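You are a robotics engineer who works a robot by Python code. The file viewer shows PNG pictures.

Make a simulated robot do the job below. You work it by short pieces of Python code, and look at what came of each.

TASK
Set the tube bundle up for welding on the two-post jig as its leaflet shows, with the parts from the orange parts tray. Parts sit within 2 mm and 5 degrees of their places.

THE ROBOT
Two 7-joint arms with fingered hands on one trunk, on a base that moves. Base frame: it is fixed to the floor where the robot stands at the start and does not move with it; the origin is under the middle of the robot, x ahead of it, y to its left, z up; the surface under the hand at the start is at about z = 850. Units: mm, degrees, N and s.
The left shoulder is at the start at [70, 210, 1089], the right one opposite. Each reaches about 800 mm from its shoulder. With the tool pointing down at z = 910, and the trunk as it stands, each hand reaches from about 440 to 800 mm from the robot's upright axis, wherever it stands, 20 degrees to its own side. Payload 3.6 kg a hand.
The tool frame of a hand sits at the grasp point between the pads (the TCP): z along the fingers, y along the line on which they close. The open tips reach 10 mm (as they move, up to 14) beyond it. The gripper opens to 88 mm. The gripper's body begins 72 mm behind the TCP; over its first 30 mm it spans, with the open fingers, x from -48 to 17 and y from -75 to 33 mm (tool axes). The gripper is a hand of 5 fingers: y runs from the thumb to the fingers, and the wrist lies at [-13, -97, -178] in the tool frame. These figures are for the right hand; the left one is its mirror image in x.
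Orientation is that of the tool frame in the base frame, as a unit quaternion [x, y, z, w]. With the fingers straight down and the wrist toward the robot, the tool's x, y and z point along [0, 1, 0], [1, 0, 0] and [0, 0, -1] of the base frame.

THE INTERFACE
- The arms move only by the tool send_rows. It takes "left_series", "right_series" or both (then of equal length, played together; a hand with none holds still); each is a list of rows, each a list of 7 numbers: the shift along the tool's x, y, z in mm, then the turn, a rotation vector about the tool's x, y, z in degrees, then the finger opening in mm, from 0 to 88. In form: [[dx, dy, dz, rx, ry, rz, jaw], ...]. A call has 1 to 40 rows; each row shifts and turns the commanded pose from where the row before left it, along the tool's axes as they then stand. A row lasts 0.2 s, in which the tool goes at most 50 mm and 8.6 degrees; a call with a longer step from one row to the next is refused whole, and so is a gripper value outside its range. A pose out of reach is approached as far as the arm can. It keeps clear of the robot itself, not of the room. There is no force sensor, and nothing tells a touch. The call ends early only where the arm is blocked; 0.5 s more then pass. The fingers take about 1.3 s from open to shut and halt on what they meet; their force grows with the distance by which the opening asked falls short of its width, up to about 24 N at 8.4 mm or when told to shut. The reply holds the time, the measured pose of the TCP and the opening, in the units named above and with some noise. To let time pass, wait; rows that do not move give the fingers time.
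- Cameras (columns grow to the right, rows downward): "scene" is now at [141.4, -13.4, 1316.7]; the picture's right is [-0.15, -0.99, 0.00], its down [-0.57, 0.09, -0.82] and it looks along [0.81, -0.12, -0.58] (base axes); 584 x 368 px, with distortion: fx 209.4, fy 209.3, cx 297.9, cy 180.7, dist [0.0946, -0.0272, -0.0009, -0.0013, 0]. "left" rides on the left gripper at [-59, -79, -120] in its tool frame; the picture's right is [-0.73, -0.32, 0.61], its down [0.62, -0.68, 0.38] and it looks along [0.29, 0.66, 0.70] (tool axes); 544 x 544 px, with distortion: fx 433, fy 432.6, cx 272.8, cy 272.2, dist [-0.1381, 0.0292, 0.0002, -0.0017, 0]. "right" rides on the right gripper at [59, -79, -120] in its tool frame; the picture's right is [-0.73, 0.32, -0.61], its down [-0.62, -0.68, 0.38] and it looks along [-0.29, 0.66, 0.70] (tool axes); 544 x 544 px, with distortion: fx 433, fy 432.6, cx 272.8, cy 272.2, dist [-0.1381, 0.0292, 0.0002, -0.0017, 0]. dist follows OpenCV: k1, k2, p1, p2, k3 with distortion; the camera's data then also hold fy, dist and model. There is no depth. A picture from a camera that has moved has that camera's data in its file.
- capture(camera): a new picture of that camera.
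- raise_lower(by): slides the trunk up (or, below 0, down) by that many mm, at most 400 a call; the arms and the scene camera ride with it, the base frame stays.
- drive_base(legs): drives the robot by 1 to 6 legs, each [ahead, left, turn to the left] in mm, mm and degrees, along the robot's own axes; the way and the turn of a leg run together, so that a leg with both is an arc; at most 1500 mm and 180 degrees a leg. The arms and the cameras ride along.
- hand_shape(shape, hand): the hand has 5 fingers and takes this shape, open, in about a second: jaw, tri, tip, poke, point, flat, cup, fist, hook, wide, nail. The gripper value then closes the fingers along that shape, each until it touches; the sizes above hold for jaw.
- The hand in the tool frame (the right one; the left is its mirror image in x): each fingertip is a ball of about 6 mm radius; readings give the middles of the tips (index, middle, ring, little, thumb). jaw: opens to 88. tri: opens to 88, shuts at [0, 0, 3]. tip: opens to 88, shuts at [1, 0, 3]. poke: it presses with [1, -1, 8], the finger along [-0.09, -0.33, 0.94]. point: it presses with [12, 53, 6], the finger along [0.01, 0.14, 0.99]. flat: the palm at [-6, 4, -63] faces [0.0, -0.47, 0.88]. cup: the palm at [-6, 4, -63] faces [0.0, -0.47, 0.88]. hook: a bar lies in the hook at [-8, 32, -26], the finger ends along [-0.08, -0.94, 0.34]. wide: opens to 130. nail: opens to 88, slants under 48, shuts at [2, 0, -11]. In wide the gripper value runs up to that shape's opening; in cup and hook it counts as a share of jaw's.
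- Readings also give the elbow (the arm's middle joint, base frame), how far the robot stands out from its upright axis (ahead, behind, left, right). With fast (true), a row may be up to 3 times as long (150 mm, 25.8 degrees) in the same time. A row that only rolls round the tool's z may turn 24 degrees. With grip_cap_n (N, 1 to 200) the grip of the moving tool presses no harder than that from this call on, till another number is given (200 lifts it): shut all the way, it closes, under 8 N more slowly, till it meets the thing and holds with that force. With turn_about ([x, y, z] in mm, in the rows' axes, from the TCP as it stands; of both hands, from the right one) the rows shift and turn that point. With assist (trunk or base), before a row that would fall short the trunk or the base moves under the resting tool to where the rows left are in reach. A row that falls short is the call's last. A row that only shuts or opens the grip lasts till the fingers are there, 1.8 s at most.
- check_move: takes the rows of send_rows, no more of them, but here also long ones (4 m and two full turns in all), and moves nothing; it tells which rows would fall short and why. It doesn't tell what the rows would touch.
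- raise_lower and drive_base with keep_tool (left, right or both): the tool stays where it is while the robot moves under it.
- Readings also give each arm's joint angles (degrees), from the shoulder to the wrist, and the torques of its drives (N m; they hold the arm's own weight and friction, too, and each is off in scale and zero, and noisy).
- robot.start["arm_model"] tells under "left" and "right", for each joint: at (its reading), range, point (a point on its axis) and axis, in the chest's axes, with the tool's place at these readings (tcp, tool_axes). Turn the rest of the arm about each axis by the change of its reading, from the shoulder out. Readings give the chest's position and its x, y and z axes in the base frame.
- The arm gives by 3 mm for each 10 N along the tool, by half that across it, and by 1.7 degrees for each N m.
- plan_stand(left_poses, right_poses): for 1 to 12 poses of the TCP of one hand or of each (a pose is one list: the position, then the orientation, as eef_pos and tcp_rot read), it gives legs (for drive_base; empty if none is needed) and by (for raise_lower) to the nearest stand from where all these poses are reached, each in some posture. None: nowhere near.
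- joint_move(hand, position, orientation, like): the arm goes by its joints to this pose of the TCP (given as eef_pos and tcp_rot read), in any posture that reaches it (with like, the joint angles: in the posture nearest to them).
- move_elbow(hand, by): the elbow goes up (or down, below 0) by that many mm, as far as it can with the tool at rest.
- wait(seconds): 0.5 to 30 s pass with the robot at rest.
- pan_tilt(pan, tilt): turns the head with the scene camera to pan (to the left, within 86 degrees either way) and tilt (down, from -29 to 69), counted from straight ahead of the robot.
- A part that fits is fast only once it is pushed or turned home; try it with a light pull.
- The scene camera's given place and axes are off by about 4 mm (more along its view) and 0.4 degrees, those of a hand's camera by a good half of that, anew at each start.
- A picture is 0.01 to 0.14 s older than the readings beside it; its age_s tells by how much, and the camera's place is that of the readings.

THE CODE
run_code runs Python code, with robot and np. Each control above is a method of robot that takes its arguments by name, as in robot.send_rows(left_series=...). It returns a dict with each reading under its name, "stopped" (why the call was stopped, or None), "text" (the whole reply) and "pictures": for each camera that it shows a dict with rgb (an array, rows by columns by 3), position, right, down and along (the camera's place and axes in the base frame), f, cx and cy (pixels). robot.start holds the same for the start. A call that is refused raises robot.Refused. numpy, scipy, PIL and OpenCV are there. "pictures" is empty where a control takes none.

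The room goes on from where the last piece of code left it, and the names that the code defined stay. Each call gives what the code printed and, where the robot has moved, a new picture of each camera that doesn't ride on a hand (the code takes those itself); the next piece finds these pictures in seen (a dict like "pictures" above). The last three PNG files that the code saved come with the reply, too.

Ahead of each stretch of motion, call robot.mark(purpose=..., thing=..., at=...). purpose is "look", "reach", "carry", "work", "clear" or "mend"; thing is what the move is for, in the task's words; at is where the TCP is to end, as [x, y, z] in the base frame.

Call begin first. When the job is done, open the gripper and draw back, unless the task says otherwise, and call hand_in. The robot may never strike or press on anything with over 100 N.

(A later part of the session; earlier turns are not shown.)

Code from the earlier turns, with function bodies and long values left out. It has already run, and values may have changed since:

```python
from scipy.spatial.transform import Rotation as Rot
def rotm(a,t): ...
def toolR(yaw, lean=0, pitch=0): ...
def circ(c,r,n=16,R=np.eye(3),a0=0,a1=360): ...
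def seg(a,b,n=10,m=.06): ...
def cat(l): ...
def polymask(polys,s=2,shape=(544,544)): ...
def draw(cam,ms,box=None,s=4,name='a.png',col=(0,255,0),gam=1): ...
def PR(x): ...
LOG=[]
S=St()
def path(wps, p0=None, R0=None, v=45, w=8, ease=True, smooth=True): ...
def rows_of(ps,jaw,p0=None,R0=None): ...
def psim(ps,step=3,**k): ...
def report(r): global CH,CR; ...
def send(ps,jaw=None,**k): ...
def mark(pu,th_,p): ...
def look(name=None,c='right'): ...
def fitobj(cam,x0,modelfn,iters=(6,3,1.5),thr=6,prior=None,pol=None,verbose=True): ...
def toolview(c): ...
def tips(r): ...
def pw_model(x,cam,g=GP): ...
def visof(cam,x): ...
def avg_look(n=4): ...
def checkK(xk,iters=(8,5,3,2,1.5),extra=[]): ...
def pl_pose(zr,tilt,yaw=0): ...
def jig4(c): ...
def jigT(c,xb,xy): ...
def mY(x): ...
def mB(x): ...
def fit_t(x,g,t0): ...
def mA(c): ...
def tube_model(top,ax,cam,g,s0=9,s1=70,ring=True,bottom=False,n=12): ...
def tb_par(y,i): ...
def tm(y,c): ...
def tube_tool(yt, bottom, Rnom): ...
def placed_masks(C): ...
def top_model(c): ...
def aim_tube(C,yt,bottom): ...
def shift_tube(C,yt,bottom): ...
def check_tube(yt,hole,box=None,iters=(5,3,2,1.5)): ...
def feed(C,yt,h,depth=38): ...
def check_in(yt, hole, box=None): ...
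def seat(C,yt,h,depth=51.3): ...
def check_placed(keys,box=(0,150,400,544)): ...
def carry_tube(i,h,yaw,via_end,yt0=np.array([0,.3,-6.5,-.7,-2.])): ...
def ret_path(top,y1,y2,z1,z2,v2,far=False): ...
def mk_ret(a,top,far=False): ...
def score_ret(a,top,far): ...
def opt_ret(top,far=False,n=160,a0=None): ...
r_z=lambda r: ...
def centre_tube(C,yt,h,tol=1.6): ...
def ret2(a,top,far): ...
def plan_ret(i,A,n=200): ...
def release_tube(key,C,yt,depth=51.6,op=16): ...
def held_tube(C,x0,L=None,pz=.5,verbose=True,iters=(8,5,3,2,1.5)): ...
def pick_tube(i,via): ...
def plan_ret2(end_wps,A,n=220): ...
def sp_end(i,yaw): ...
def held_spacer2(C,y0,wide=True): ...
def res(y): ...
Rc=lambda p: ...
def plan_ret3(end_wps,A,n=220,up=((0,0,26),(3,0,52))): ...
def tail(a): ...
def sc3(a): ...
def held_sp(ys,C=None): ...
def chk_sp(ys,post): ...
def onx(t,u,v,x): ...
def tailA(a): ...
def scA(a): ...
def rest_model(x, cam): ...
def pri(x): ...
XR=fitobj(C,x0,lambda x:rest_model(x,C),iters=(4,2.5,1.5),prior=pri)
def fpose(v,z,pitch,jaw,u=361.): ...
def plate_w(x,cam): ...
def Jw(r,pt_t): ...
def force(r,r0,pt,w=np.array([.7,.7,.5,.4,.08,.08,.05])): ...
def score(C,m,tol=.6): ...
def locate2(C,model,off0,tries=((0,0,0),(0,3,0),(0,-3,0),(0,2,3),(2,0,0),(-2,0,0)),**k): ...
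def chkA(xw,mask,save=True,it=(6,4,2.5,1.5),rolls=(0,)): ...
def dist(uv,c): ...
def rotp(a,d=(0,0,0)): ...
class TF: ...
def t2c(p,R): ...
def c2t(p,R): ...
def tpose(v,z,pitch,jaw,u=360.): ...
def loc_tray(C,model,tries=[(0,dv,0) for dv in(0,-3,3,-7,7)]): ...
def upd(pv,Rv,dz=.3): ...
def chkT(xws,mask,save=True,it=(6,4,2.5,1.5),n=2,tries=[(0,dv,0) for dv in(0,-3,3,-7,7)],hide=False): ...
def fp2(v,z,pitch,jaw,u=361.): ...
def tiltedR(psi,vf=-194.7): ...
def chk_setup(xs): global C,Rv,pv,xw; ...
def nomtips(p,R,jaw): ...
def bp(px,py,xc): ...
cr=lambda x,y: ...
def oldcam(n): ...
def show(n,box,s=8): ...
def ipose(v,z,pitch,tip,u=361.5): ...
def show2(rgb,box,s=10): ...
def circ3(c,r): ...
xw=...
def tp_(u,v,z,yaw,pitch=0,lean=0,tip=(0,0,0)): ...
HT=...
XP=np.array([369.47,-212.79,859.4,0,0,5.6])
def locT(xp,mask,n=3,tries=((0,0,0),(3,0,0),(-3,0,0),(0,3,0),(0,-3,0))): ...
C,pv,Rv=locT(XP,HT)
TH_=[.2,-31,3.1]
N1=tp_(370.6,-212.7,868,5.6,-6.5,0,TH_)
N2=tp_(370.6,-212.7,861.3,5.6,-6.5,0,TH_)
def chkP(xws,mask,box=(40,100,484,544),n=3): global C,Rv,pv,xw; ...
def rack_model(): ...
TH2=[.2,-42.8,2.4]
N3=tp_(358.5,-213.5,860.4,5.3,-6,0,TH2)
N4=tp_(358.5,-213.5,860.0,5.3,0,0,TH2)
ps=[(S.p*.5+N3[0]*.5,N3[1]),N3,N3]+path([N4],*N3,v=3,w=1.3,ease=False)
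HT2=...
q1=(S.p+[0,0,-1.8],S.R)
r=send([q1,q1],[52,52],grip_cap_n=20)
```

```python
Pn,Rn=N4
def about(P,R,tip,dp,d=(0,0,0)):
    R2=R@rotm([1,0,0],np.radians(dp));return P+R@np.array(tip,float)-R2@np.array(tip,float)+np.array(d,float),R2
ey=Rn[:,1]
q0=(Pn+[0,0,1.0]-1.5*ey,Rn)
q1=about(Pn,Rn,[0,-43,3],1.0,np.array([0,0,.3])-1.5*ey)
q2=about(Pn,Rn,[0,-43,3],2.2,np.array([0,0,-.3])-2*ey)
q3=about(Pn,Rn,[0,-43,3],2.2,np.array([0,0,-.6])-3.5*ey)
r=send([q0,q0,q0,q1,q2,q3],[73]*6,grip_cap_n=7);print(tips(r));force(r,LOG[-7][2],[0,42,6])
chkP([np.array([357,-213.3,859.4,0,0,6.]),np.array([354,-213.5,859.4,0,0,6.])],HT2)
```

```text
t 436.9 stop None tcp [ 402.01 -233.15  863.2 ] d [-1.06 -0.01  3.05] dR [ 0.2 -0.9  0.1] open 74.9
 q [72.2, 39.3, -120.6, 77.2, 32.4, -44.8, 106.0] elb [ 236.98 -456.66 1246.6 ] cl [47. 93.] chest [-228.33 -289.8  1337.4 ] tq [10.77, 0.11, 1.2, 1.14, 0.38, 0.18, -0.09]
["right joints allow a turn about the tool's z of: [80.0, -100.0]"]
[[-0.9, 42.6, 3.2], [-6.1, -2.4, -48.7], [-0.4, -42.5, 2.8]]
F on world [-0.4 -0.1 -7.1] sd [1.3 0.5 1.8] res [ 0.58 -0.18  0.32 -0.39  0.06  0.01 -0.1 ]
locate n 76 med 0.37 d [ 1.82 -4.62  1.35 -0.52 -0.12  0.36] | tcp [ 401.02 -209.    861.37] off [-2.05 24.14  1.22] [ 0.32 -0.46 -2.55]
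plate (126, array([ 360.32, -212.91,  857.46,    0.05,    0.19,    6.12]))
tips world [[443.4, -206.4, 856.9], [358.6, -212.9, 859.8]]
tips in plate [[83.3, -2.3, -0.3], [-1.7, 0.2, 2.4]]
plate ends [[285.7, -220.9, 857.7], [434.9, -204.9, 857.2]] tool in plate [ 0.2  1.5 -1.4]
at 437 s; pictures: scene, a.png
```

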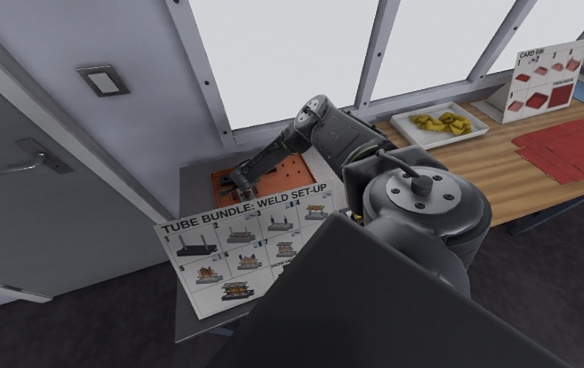

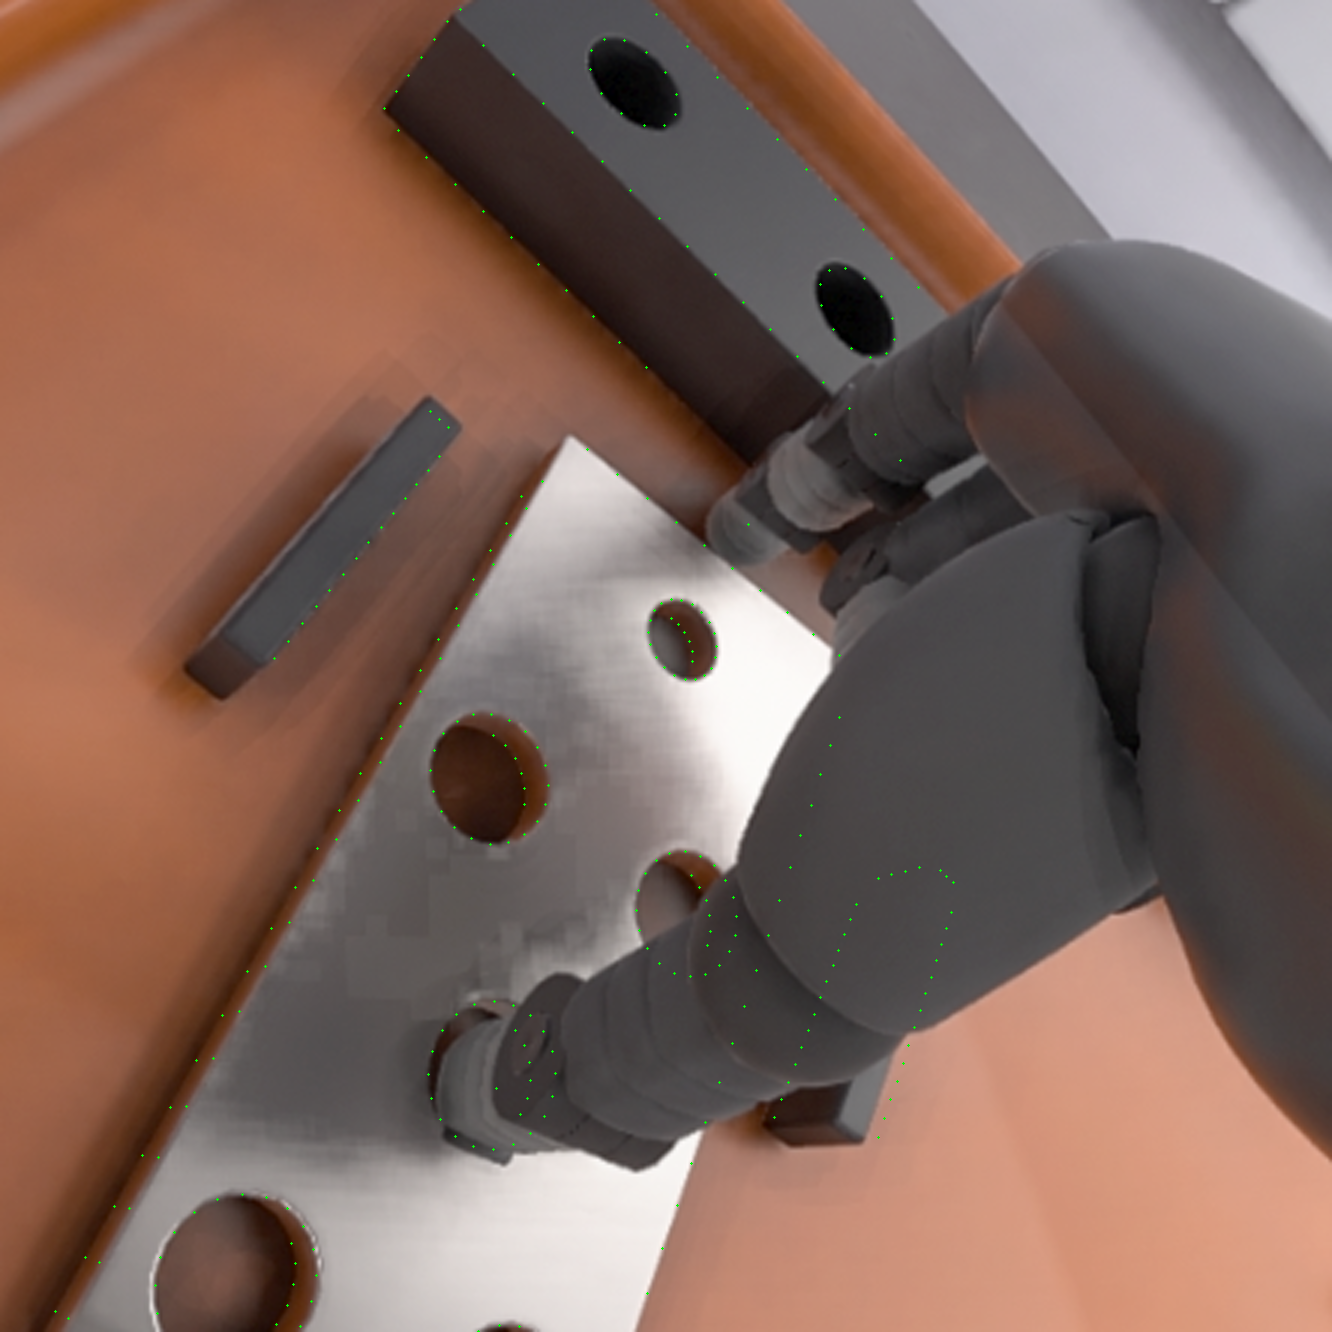

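```python
r=send([(S.p,S.R)]*3,[52]*3,grip_cap_n=7);print(tips(r));force(r,LOG[-8][2],[0,42,6])
chkP([np.array([363,-212.7,859.4,0,0,6.]),np.array([360,-213,859.4,0,0,6.])],HT2)
```

```text
t 438.5 stop None tcp [ 404.5  -232.38  862.6 ] d [1.43 0.76 2.45] dR [ 0.3 -1.  -0.1] open 66.7
 q [72.2, 39.4, -120.6, 77.3, 32.2, -44.8, 106.1] elb [ 233.81 -454.36 1246.  ] cl [47. 93.] chest [-227.99 -289.56 1337.4 ] tq [9.45, 0.43, 0.83, 1.35, 0.59, 0.27, -0.05]
["right joints allow a turn about the tool's z of: [80.0, -100.0]"]
[[-0.8, 41.6, 3.5], [-6.7, -3.5, -47.2], [-0.6, -34.2, 3.1]]
F on world [-0.5 -0.  -9.3] sd [1.3 0.5 1.8] res [ 0.43  0.25  0.52 -0.37  0.07  0.02 -0.05]
locate n 77 med 0.3 d [ 2.51 -5.26  2.   -0.51 -0.14  0.28] | tcp [ 402.13 -209.15  861.56] off [-0.94 23.99  1.41] [ 0.33 -0.61 -2.47]
plate (132, array([ 365.6 , -212.42,  857.29,    0.08,    0.14,    6.27]))
tips world [[443.5, -206.4, 856.9], [368.0, -212.6, 859.4]]
tips in plate [[78.1, -2.6, -0.2], [2.4, -0.5, 2.1]]
plate ends [[291.0, -220.6, 857.5], [440.2, -204.2, 857.1]] tool in plate [ 0.2  1.4 -1.4]
at 439 s; pictures: scene, a.png
```

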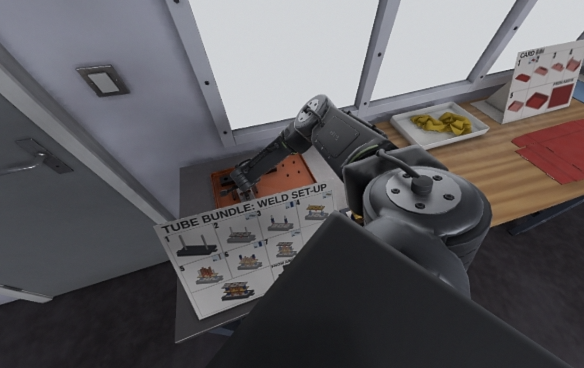

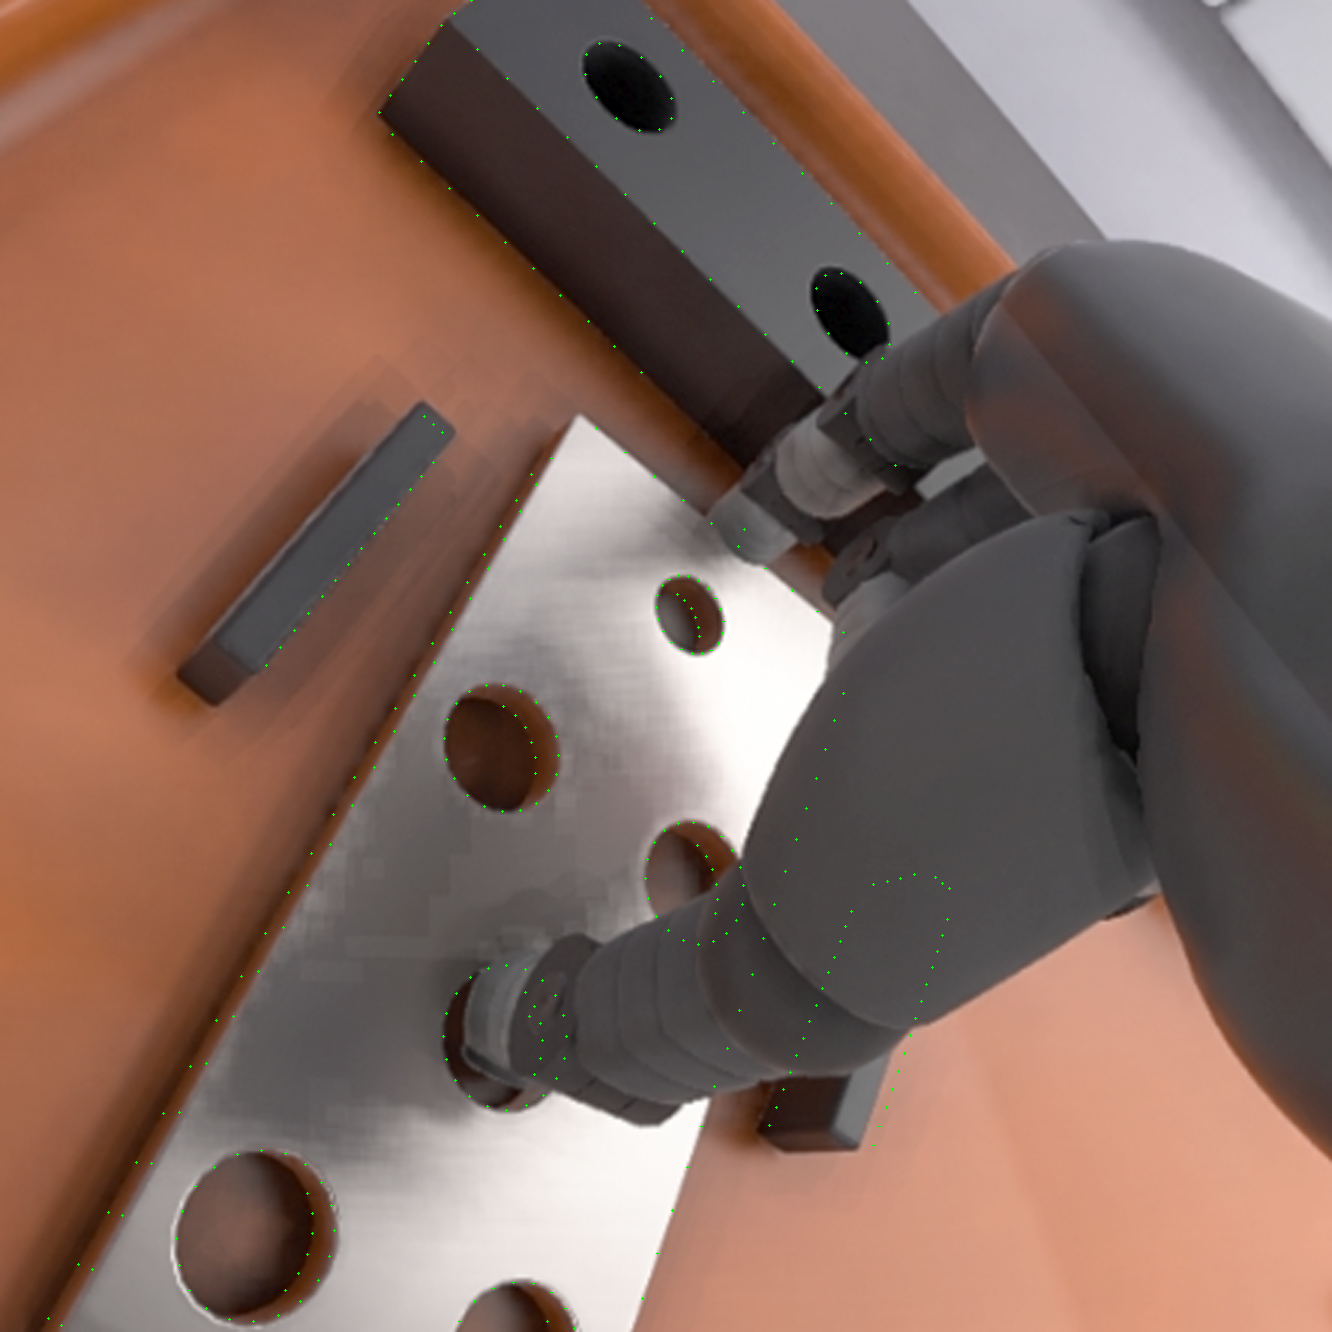

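```python
q4=about(S.p,S.R,[0,41.5,3.5],-1.9,[0,0,-.6])
r=send([q4,q4],[52]*2,grip_cap_n=7);print(tips(r))
r=send([q4,q4],[52]*2,grip_cap_n=15);print(tips(r));force(r,LOG[-10][2],[0,10,6])
chkP([np.array([365.6,-212.4,859.4,0,0,6.2])],HT2)
```

```text
t 439.2 stop None tcp [ 404.65 -232.51  862.4 ] d [1.73 0.65 4.23] dR [ 0.1  0.1 -0.1] open 66.2
 q [71.8, 39.6, -120.3, 77.7, 30.4, -45.3, 107.3] elb [ 232.69 -459.71 1242.7 ] cl [46. 92.] chest [-227.79 -289.47 1337.5 ] tq [6.27, 0.11, 0.12, 2.28, 0.73, 0.33, -0.21]
["right joints allow a turn about the tool's z of: [80.0, -100.0]"]
[[-0.4, 40.6, 4.4], [-6.9, -2.2, -50.0], [0.3, -35.3, 2.9]]
t 439.9 stop None tcp [ 404.32 -232.75  862.4 ] d [1.39 0.41 4.23] dR [ 0.1  0.1 -0.1] open 63.2
 q [71.8, 39.6, -120.3, 77.7, 30.4, -45.4, 107.3] elb [ 232.69 -459.71 1242.7 ] cl [45. 91.] chest [-228.12 -289.71 1337.4 ] tq [5.92, -0.27, 0.26, 1.73, 0.59, 0.29, -0.17]
["right joints allow a turn about the tool's z of: [80.0, -100.0]"]
[[-0.6, 39.9, 2.9], [-7.8, -2.2, -49.0], [-0.2, -34.1, 3.3]]
F on world [ -0.6  -0.  -13.5] sd [1.2 0.6 1.9] res [-1.19 -0.36  1.01 -0.04 -0.05 -0.   -0.13]
locate n 75 med 0.27 d [ 2.02 -4.89  2.73 -0.57 -0.07  0.23] | tcp [ 402.02 -209.5   861.3 ] off [-0.91 23.66  3.12] [ 0.29  0.44 -2.47]
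plate (136, array([ 364.72, -212.5 ,  857.17,    0.03,    0.07,    6.39]))
tips world [[441.8, -206.7, 857.9], [368.0, -212.6, 858.4]]
tips in plate [[77.2, -2.8, 0.8], [3.3, -0.4, 1.3]]
plate ends [[290.2, -220.8, 857.3], [439.3, -204.2, 857.1]] tool in plate [ 0.3  0.6 -1.6]
at 440 s; pictures: scene, a.png
```

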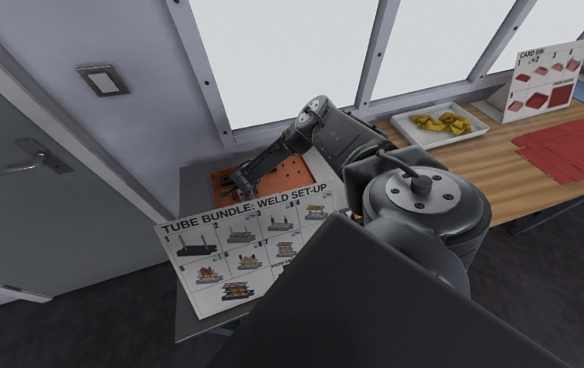

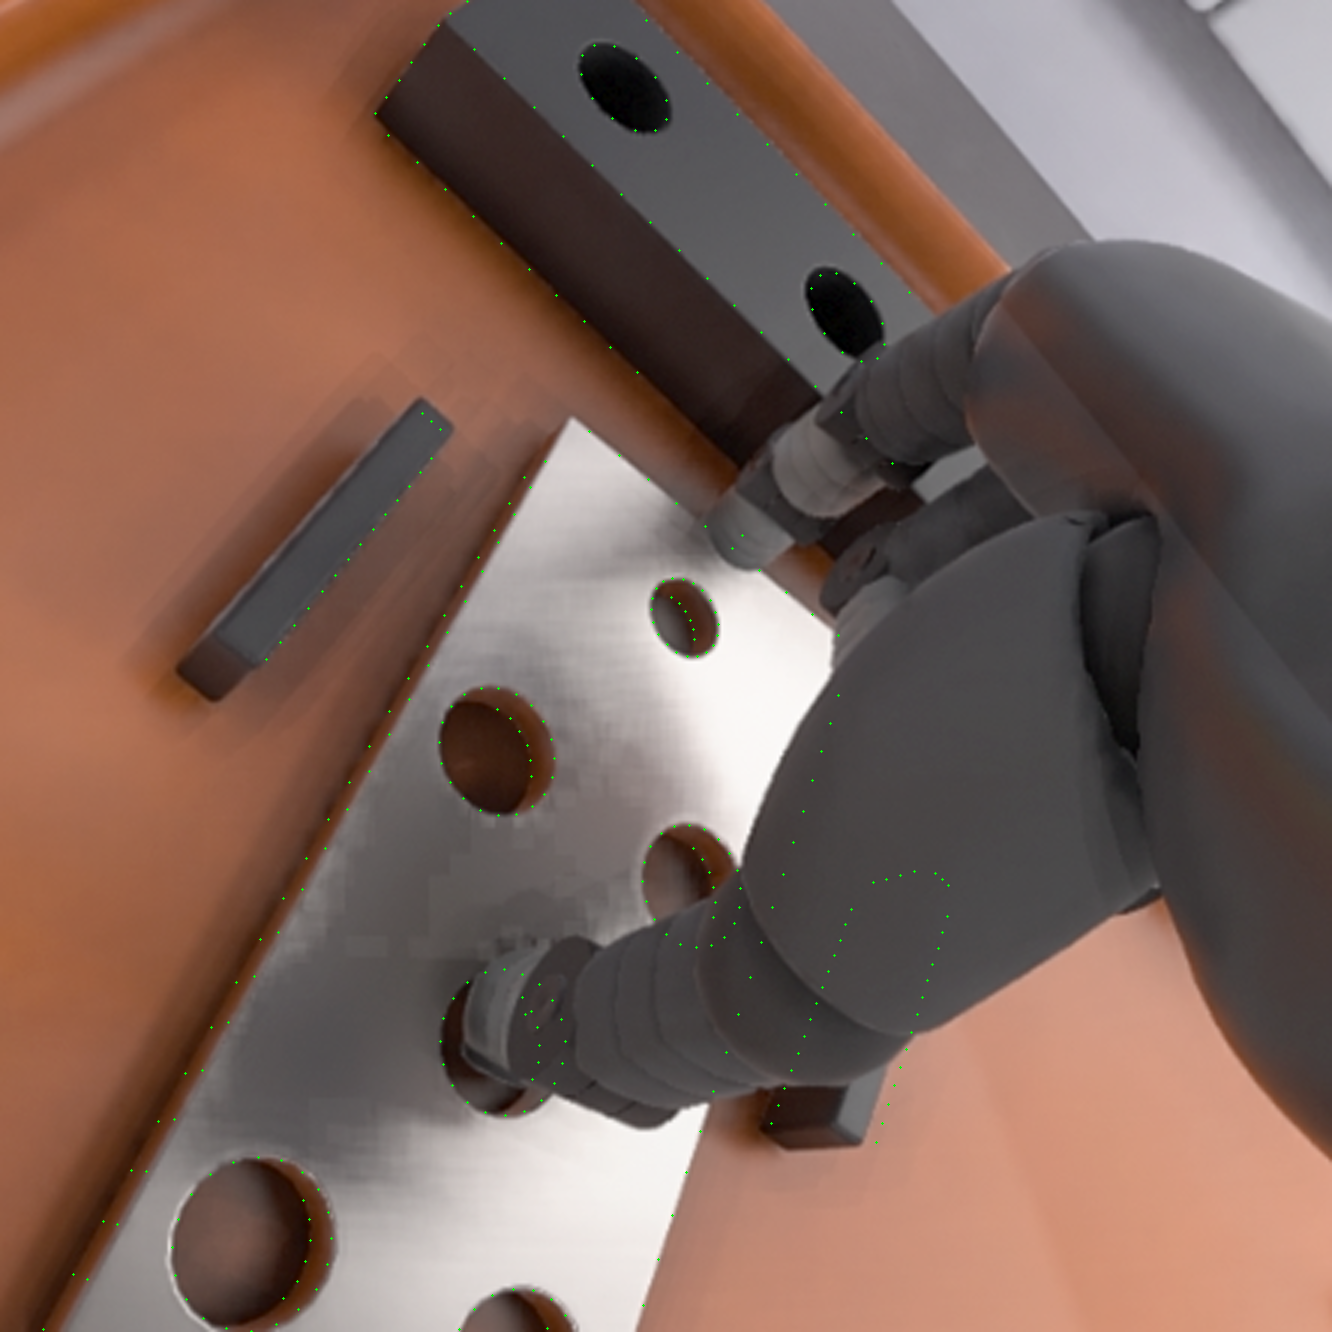

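```python
C0,xw0,pv0,Rv0=C,xw.copy(),pv.copy(),Rv.copy()
P0,R0_=S.p.copy(),S.R.copy()
r=send([(P0+[.3,0,1.8],R0_),(P0+[.6,0,3.6],R0_)],[52]*2,grip_cap_n=15);print(tips(r));force(r,LOG[-11][2],[0,10,6])
chkP([np.array([364.7,-212.5,859.4,0,0,6.3])],HT2)
print('tcp over plate',PR(xw0).T@(pv0-xw0[:3]),PR(xw).T@(pv-xw[:3]))
```

```text
t 440.7 stop None tcp [ 404.52 -232.66  862.5 ] d [1.   0.5  0.73] dR [ 0.1  0.  -0.1] open 63.0
 q [71.8, 39.7, -120.2, 77.9, 30.3, -45.5, 107.3] elb [ 232.43 -461.71 1245.  ] cl [46. 91.] chest [-227.35 -289.58 1337.3 ] tq [10.61, 0.45, 1.8, 1.62, 0.1, 0.2, 0.0]
["right joints allow a turn about the tool's z of: [80.0, -100.0]"]
[[-0.6, 39.9, 2.9], [-6.4, -2.2, -50.2], [0.0, -34.7, 3.4]]
F on world [-1.   0.2 -5.4] sd [1.2 0.6 1.9] res [-0.5   0.38  0.4   0.05 -0.02  0.01 -0.03]
locate n 75 med 0.28 d [ 0.5  -3.26  1.87 -0.63 -0.1   0.17] | tcp [ 402.28 -209.45  861.39] off [-1.25 23.71 -0.38] [ 0.19  0.5  -2.43]
plate (135, array([ 364.72, -212.49,  857.44,    0.14,    0.29,    6.4 ]))
tips world [[442.0, -206.6, 857.9], [367.7, -212.4, 858.5]]
tips in plate [[77.5, -2.8, 0.9], [2.9, -0.2, 1.0]]
plate ends [[290.2, -220.9, 857.8], [439.2, -204.1, 857.1]] tool in plate [ 0.1  0.5 -1.5]
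tcp over plate [37.39 -1.17  4.18] [37.64 -1.16  4.14]
at 441 s; pictures: scene, a.png
```

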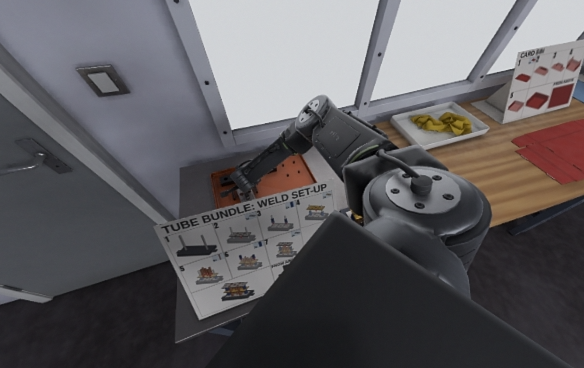

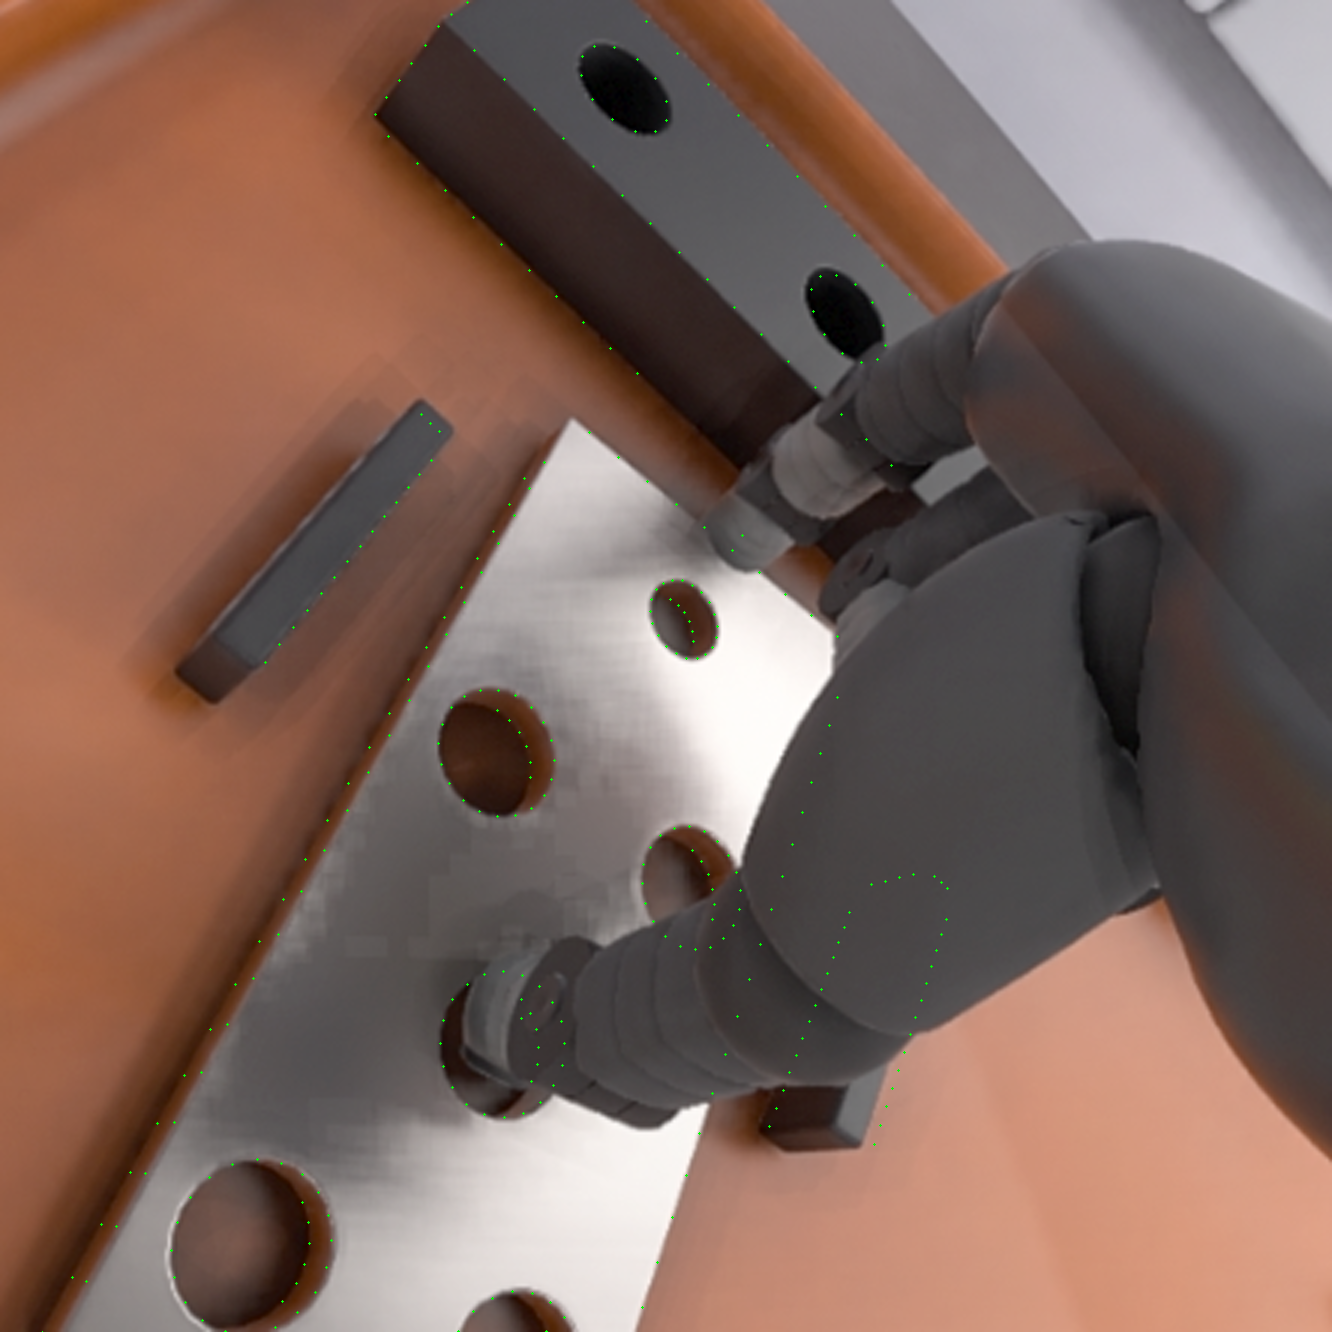

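```python
P0,R0_=S.p+[0,0,2.0],S.R.copy();piv=P0+R0_@[0,-112.4,10.6];ax_=R0_[:,0].copy()
mark('mend','second steel plate',rotp(-1.6)[0])
r=send([(S.p+[0,0,1.2],R0_),rotp(-.15),rotp(-.6),rotp(-1.1),rotp(-1.6)],[52]*5,grip_cap_n=15);print(tips(r));force(r,LOG[-12][2],[0,10,6])
def endup(psi,un=290.2,vn=-220.8,yaw=6.4,z0=853.4):
    x=np.array([0,0,0,0,-psi,yaw],float);x[:3]=np.array([un,vn,z0])+PR(x)@[75,0,6];return x
print(endup(1.5),PR(endup(10))@[1,0,0])
chkP([endup(0,z0=851.3),endup(1.5,z0=851.3)],HT2)
print('tcp over plate',PR(xw).T@(pv-xw[:3]))
```

```text
t 442.2 stop None tcp [ 401.45 -233.2   869.  ] d [-1.76  0.01  2.09] dR [-0.   0.1 -0.1] open 52.6
 q [71.9, 40.4, -119.8, 80.1, 27.5, -47.5, 109.1] elb [ 235.59 -459.54 1248.9 ] cl [43. 84.] chest [-227.19 -289.85 1337.4 ] tq [11.28, 0.0, 2.09, 1.2, -0.13, 0.31, 0.03]
["right joints allow a turn about the tool's z of: [90.0, -110.0]"]
[[-0.2, 32.9, 3.6], [-6.4, -2.2, -50.2], [0.4, -28.2, 3.0]]
F on world [ 1.1  1.5 -6.2] sd [1.2 0.6 1.8] res [-0.58  0.15  0.24  0.14 -0.04  0.   -0.04]
[ 364.55 -212.46  861.36    0.     -1.5     6.4 ] [0.98 0.11 0.17]
locate n 75 med 0.28 d [ 0.51 -3.63  2.62 -0.56 -0.11  0.25] | tcp [ 400.84 -209.23  866.23] off [-2.37 23.98 -0.68] [ 0.15  0.46 -2.41]
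plate (128, array([ 362.77, -212.42,  857.14,    0.02,    0.08,    6.32]))
tips world [[433.7, -206.6, 863.1], [372.8, -211.2, 862.8]]
tips in plate [[71.1, -2.0, 6.1], [10.0, 0.1, 5.7]]
plate ends [[288.2, -220.7, 857.2], [437.3, -204.2, 857.0]] tool in plate [ 0.2 -0.9 -1.4]
tcp over plate [38.18 -1.01  9.15]
at 442 s; pictures: scene, a.png
```

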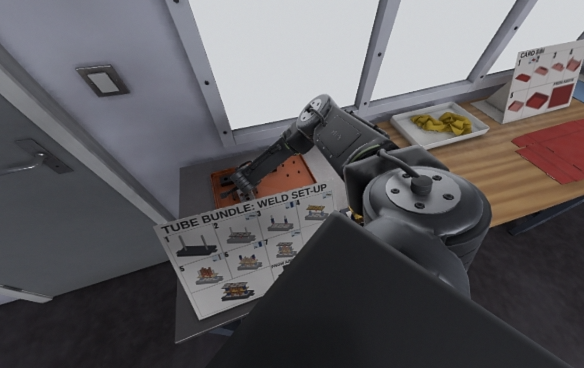

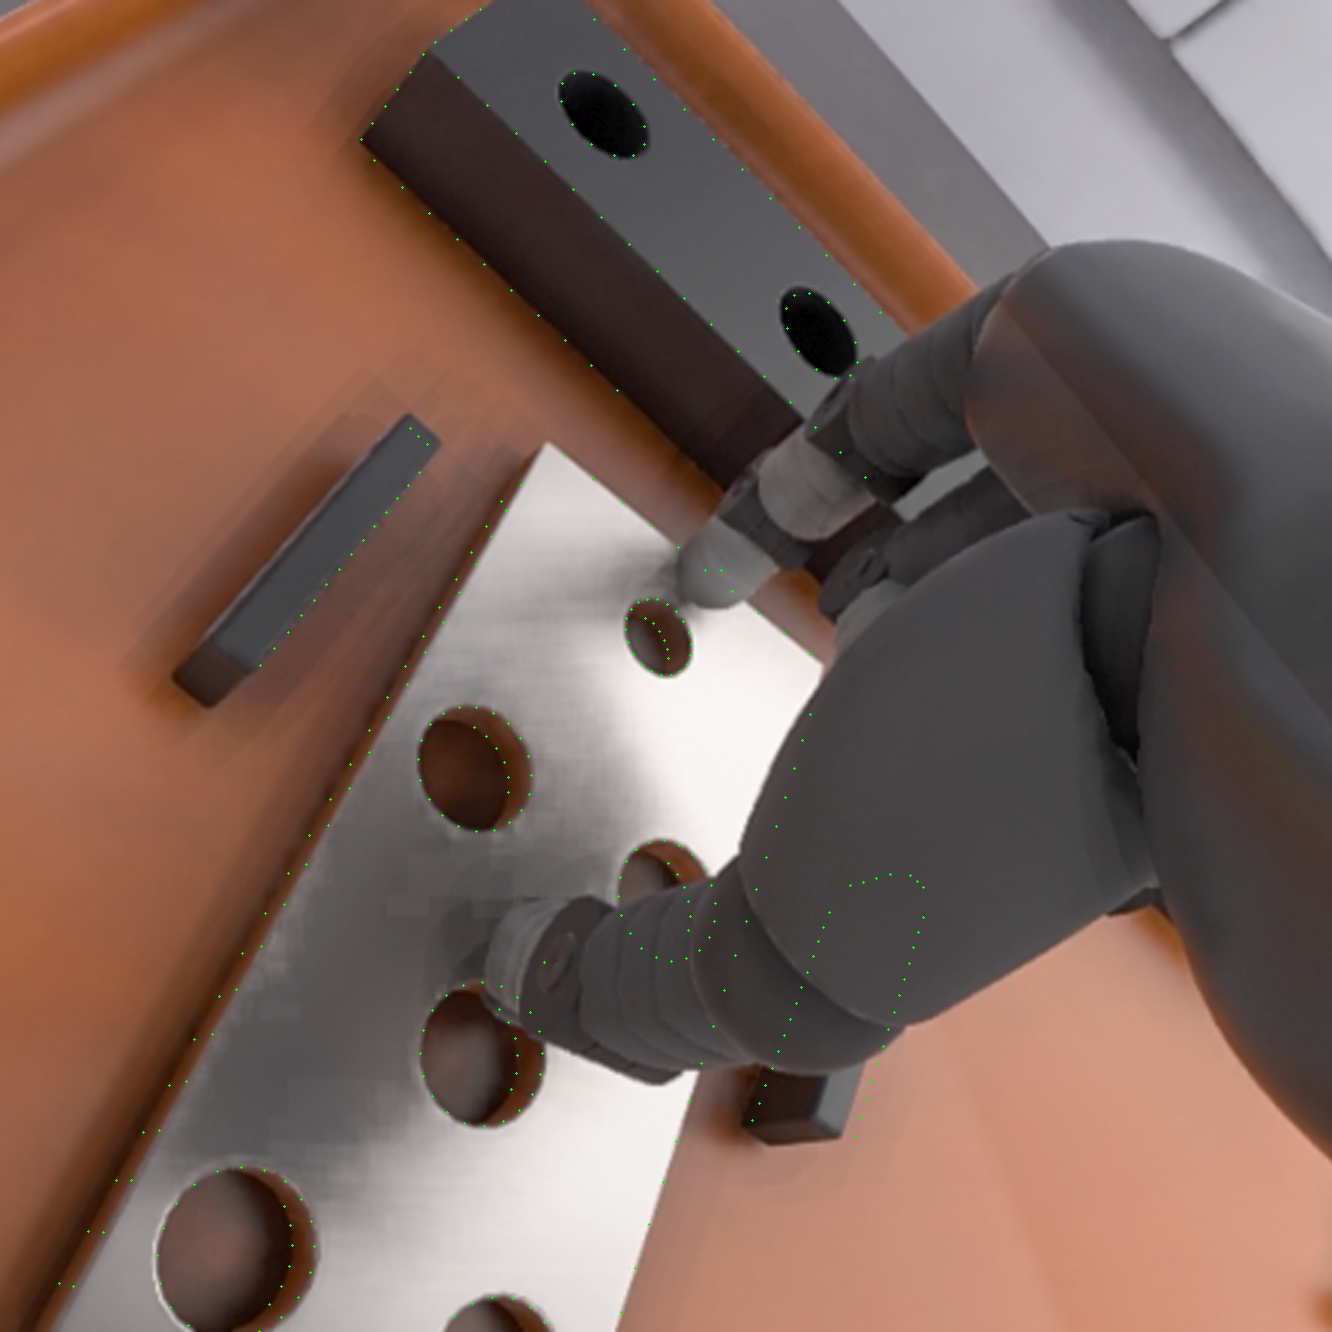

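```python
TF.pc=S.p.copy();TF.pt=TF.pc+[-4.3,23.5,0];TF.phi=2.2
M1=tp_(385,-218,892,48,0)
M2=tp_(362.8,-230.5,872,91.25,-2)
mark('mend','second steel plate',M2[0])
ps=path([(S.p+[0,0,14],None),M1],v=20,w=7)
print(robot.check_move(right_series=rows_of(ps,52))['text'].split('\n')[0]);psim(ps)
r=send(ps,52)
r=robot.hand_shape(shape='nail',hand='right');report(r);S.jaw=88.
ps=path([tp_(368,-226,886,80,-1),M2],v=12,w=7)
print(robot.check_move(right_series=rows_of(ps,20))['text'].split('\n')[0]);psim(ps,step=2)
```

```text
every row is in reach
0 [ 403. -233.  876.] [  73.   41. -120.   80.   29.  -48.  108.] err 0.1 cl [47. 84.] elb [ 235. -462. 1250.]
3 [ 401. -235.  888.] [  77.   45. -124.   83.   26.  -36.   97.] err 0.0 cl [59. 88.] elb [ 237. -482. 1268.]
6 [ 394. -239.  892.] [  81.   47. -130.   83.   26.  -19.   85.] err 0.1 cl [ 71. 101.] elb [ 239. -492. 1283.]
8 [ 390. -242.  892.] [  83.   46. -134.   82.   26.  -12.   80.] err 0.1 cl [ 77. 108.] elb [ 240. -491. 1291.]
min clearance [47. 83.] max err 0.1
t 444.6 stop None tcp [ 389.08 -242.37  891.9 ] d [-0.55 -0.35 -0.1 ] dR [ 0.3 -0.2  0.2] open 51.4
 q [80.6, 48.6, -129.8, 82.7, 29.7, -13.1, 73.3] elb [ 241.12 -502.65 1282.6 ] cl [ 74. 107.] chest [-225.36 -288.77 1338.8 ] tq [14.9, 0.44, 2.82, 0.46, -0.03, 0.25, -0.02]
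["right joints allow a turn about the tool's z of: [140.0, -80.0]"]
t 445.5 stop None tcp [ 389.   -242.31  891.8 ] d [-0.63 -0.28 -0.2 ] dR [ 0.2 -0.1  0.2] open 87.6
 q [80.7, 48.6, -129.9, 82.7, 29.8, -13.1, 73.3] elb [ 241.47 -504.39 1286.6 ] cl [ 75. 107.] chest [-225.36 -288.77 1338.8 ] tq [14.22, 0.24, 2.81, 0.56, -0.07, 0.22, 0.01]
every row is in reach
0 [ 388. -243.  892.] [  82.   47. -133.   82.   31.  -10.   72.] err 0.0 cl [ 77. 111.] elb [ 240. -495. 1288.]
2 [ 381. -246.  890.] [  86.   45. -141.   79.   30.    3.   67.] err 0.0 cl [ 87. 123.] elb [ 244. -484. 1298.]
4 [ 375. -250.  887.] [  86.   43. -146.   74.   25.   15.   65.] err 0.0 cl [ 93. 131.] elb [ 246. -472. 1300.]
6 [ 369. -255.  875.] [  83.   40. -147.   66.   21.   27.   60.] err 0.0 cl [ 93. 148.] elb [ 245. -461. 1285.]
7 [ 368. -255.  872.] [  82.   40. -147.   65.   20.   29.   59.] err 0.0 cl [ 92. 151.] elb [ 245. -459. 1281.]
min clearance [ 77. 111.] max err 0.0
at 445 s; pictures: scene
```

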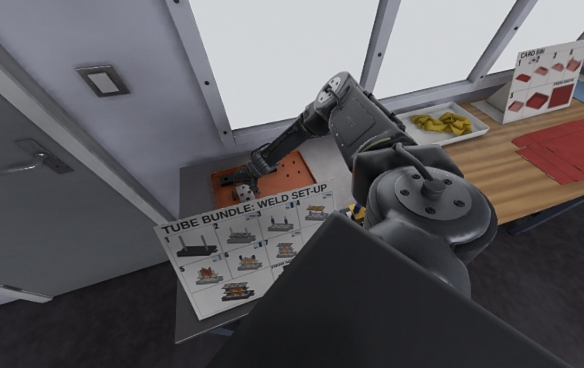

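```python
M2=tp_(362.8,-230.5,864,91.25,-2)
ps=path([tp_(368,-226,884,80,-1),M2],v=9,w=6)
r=send(ps,[20]*len(ps),grip_cap_n=15);print(r['right_fingertips'])
C=look('r.png')
```

```text
t 447.7 stop None tcp [ 366.97 -254.83  863.1 ] d [-0.95  0.54 -0.9 ] dR [ 0.1 -0.1  0. ] open 19.8
 q [77.5, 42.4, -137.0, 63.6, 6.9, 28.2, 66.6] elb [ 240.83 -473.3  1266.3 ] cl [ 82. 154.] chest [-225.36 -288.77 1338.4 ] tq [14.56, 1.48, 2.34, -0.56, 0.16, 0.28, 0.08]
["right joints allow a turn about the tool's z of: [200.0, -40.0]"]
[[2.1, 15.7, -10.1], [-7.1, -3.1, -40.3], [-20.9, -6.2, -47.2], [-30.5, -7.1, -51.7], [2.2, -16.9, -12.6]]
at 448 s; pictures: scene, r.png
```

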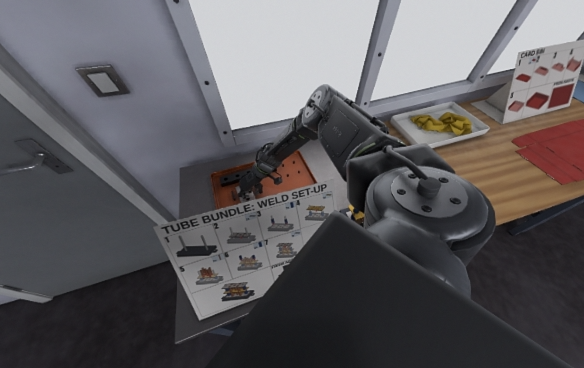

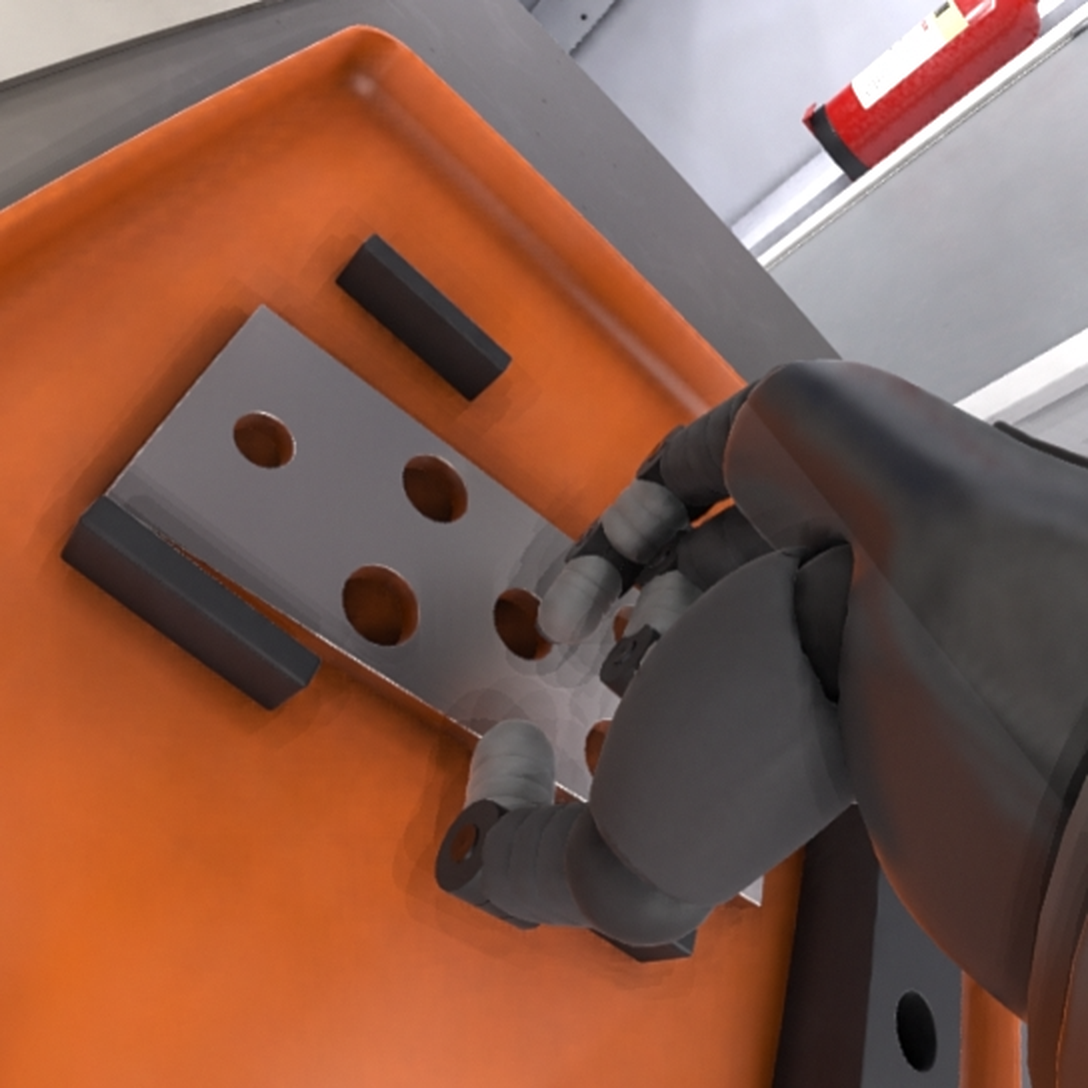

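```python
HN=[(430,860),(462,790),(470,730),(510,712),(555,730),(560,790),(590,795),(600,700),(596,665),(560,655),(532,625),(560,555),(610,495),(660,435),(770,358),(1088,415),(1088,1088),(1015,1088),(880,870),(852,805),(720,915),(660,952),(590,935),(520,935),(440,895)]
XP=np.array([362.8,-212.4,859.4,0,0,6.3])
C,xw,pv,Rv=chkT([XP],HN,n=3)
t=toolview(C)
for xc in (7.5,8.5,9.5,10.5):
    q=bp(464/2-.25,843/2-.25,xc);print(xc,q.round(1),'alpha',np.degrees(np.arctan2(-16.9-q[0],-12.6-q[1])).round(1),'len',np.hypot(*(q-[-16.9,-12.6])).round(1))
```

```text
locate n 93 med 0.07 d [-1.36  1.5  -0.47  0.1   0.08  0.17] | tcp [ 362.57 -231.97  863.02] off [-5.36 23.4  -0.98] [ 0.21  0.14 -2.23]
plate (148, array([ 359.36, -213.33,  859.43,    0.01,    0.16,    6.44]))
tips world [[360.2, -216.7, 873.7], [369.9, -236.5, 903.2], [360.8, -249.4, 875.0]]
tips in plate [[0.4, -3.5, 14.3], [7.7, -24.2, 43.7], [-2.7, -36.0, 15.5]]
7.5 [-36.  -18.9] alpha 71.8 len 20.1
8.5 [-36.8 -20.9] alpha 67.4 len 21.6
9.5 [-37.7 -22.9] alpha 63.7 len 23.2
10.5 [-38.6 -24.9] alpha 60.4 len 25.0
at 448 s; pictures: a.png
```

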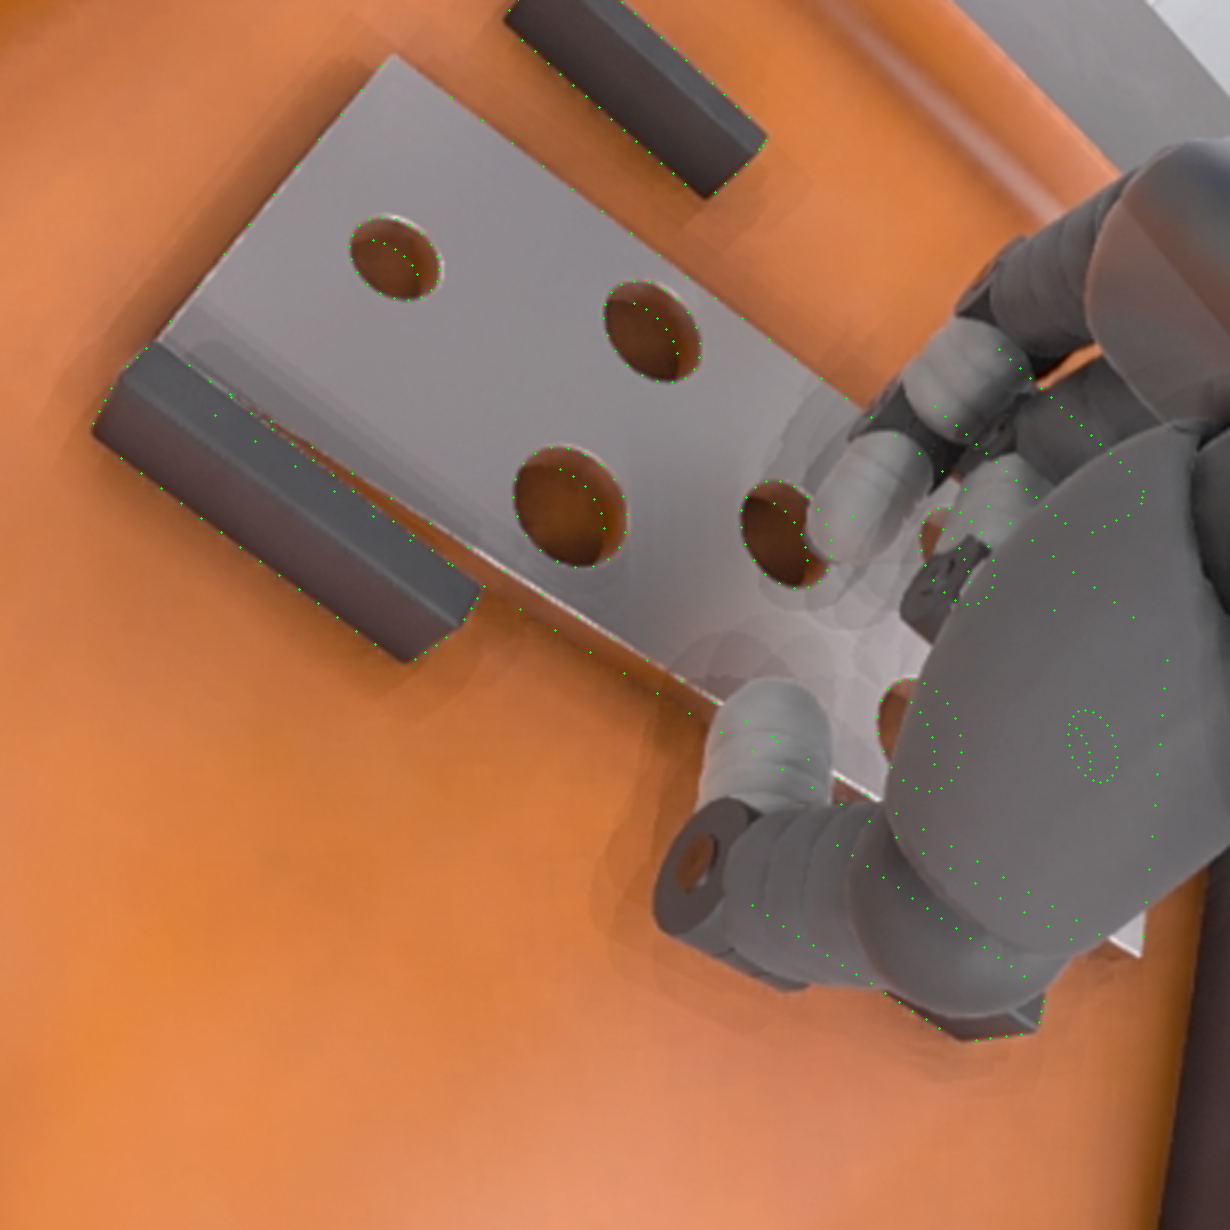

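```python
TF.pc=S.p.copy();TF.pt=TF.pc+[-4.9,23.1,-.5];TF.phi=2.23
IX_=[2.1,15.9,-10.4]
g=xw[:3]+PR(xw)@[0,-1.8,0]
G1=tp_(g[0],g[1],868,96.4,-4,0,IX_);G2=tp_(g[0],g[1],859.0,96.4,-4,0,IX_)
mark('mend','second steel plate',G2[0])
rfree=S.r
ps=path([G1],v=3,w=1.8,ease=False)+path([G2],*G1,v=3,ease=False)
r=send(ps,20);print(tips(r));force(r,rfree,[0,0,-5])
C,xw,pv,Rv=chkT([xw],HN,n=3)
```

```text
t 449.8 stop None tcp [ 367.28 -253.39  850.6 ] d [-0.87 -0.37  2.58] dR [ 0.2 -0.2  0. ] open 20.1
 q [70.8, 41.5, -128.4, 55.6, -0.2, 36.0, 65.7] elb [ 232.96 -471.6  1238.8 ] cl [ 65. 168.] chest [-228.08 -291.06 1336.1 ] tq [10.76, 1.46, 1.0, -0.31, -0.17, -0.19, -0.07]
["right joints allow a turn about the tool's z of: [200.0, -30.0]"]
[[1.9, 14.3, -11.1], [-7.1, -3.1, -40.3], [2.2, -16.9, -12.6]]
F on world [ 0.6  1.1 -7.9] sd [0.4 0.9 1.2] res [-0.72  0.61  0.16  0.01  0.05  0.02 -0.07]
locate n 94 med 0.09 d [ 1.56 -1.15 -2.11  0.09  0.    0.14] | tcp [ 362.97 -230.11  850.4 ] off [-5.18 22.91  2.38] [ 0.33 -0.01 -2.15]
plate (131, array([ 359.37, -213.51,  859.47,   -0.  ,    0.05,    6.37]))
tips world [[359.6, -217.0, 862.5], [370.7, -235.4, 890.4], [362.8, -248.0, 861.7]]
tips in plate [[-0.2, -3.5, 3.1], [8.8, -23.0, 30.9], [-0.4, -34.7, 2.2]]
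at 450 s; pictures: scene, a.png
```

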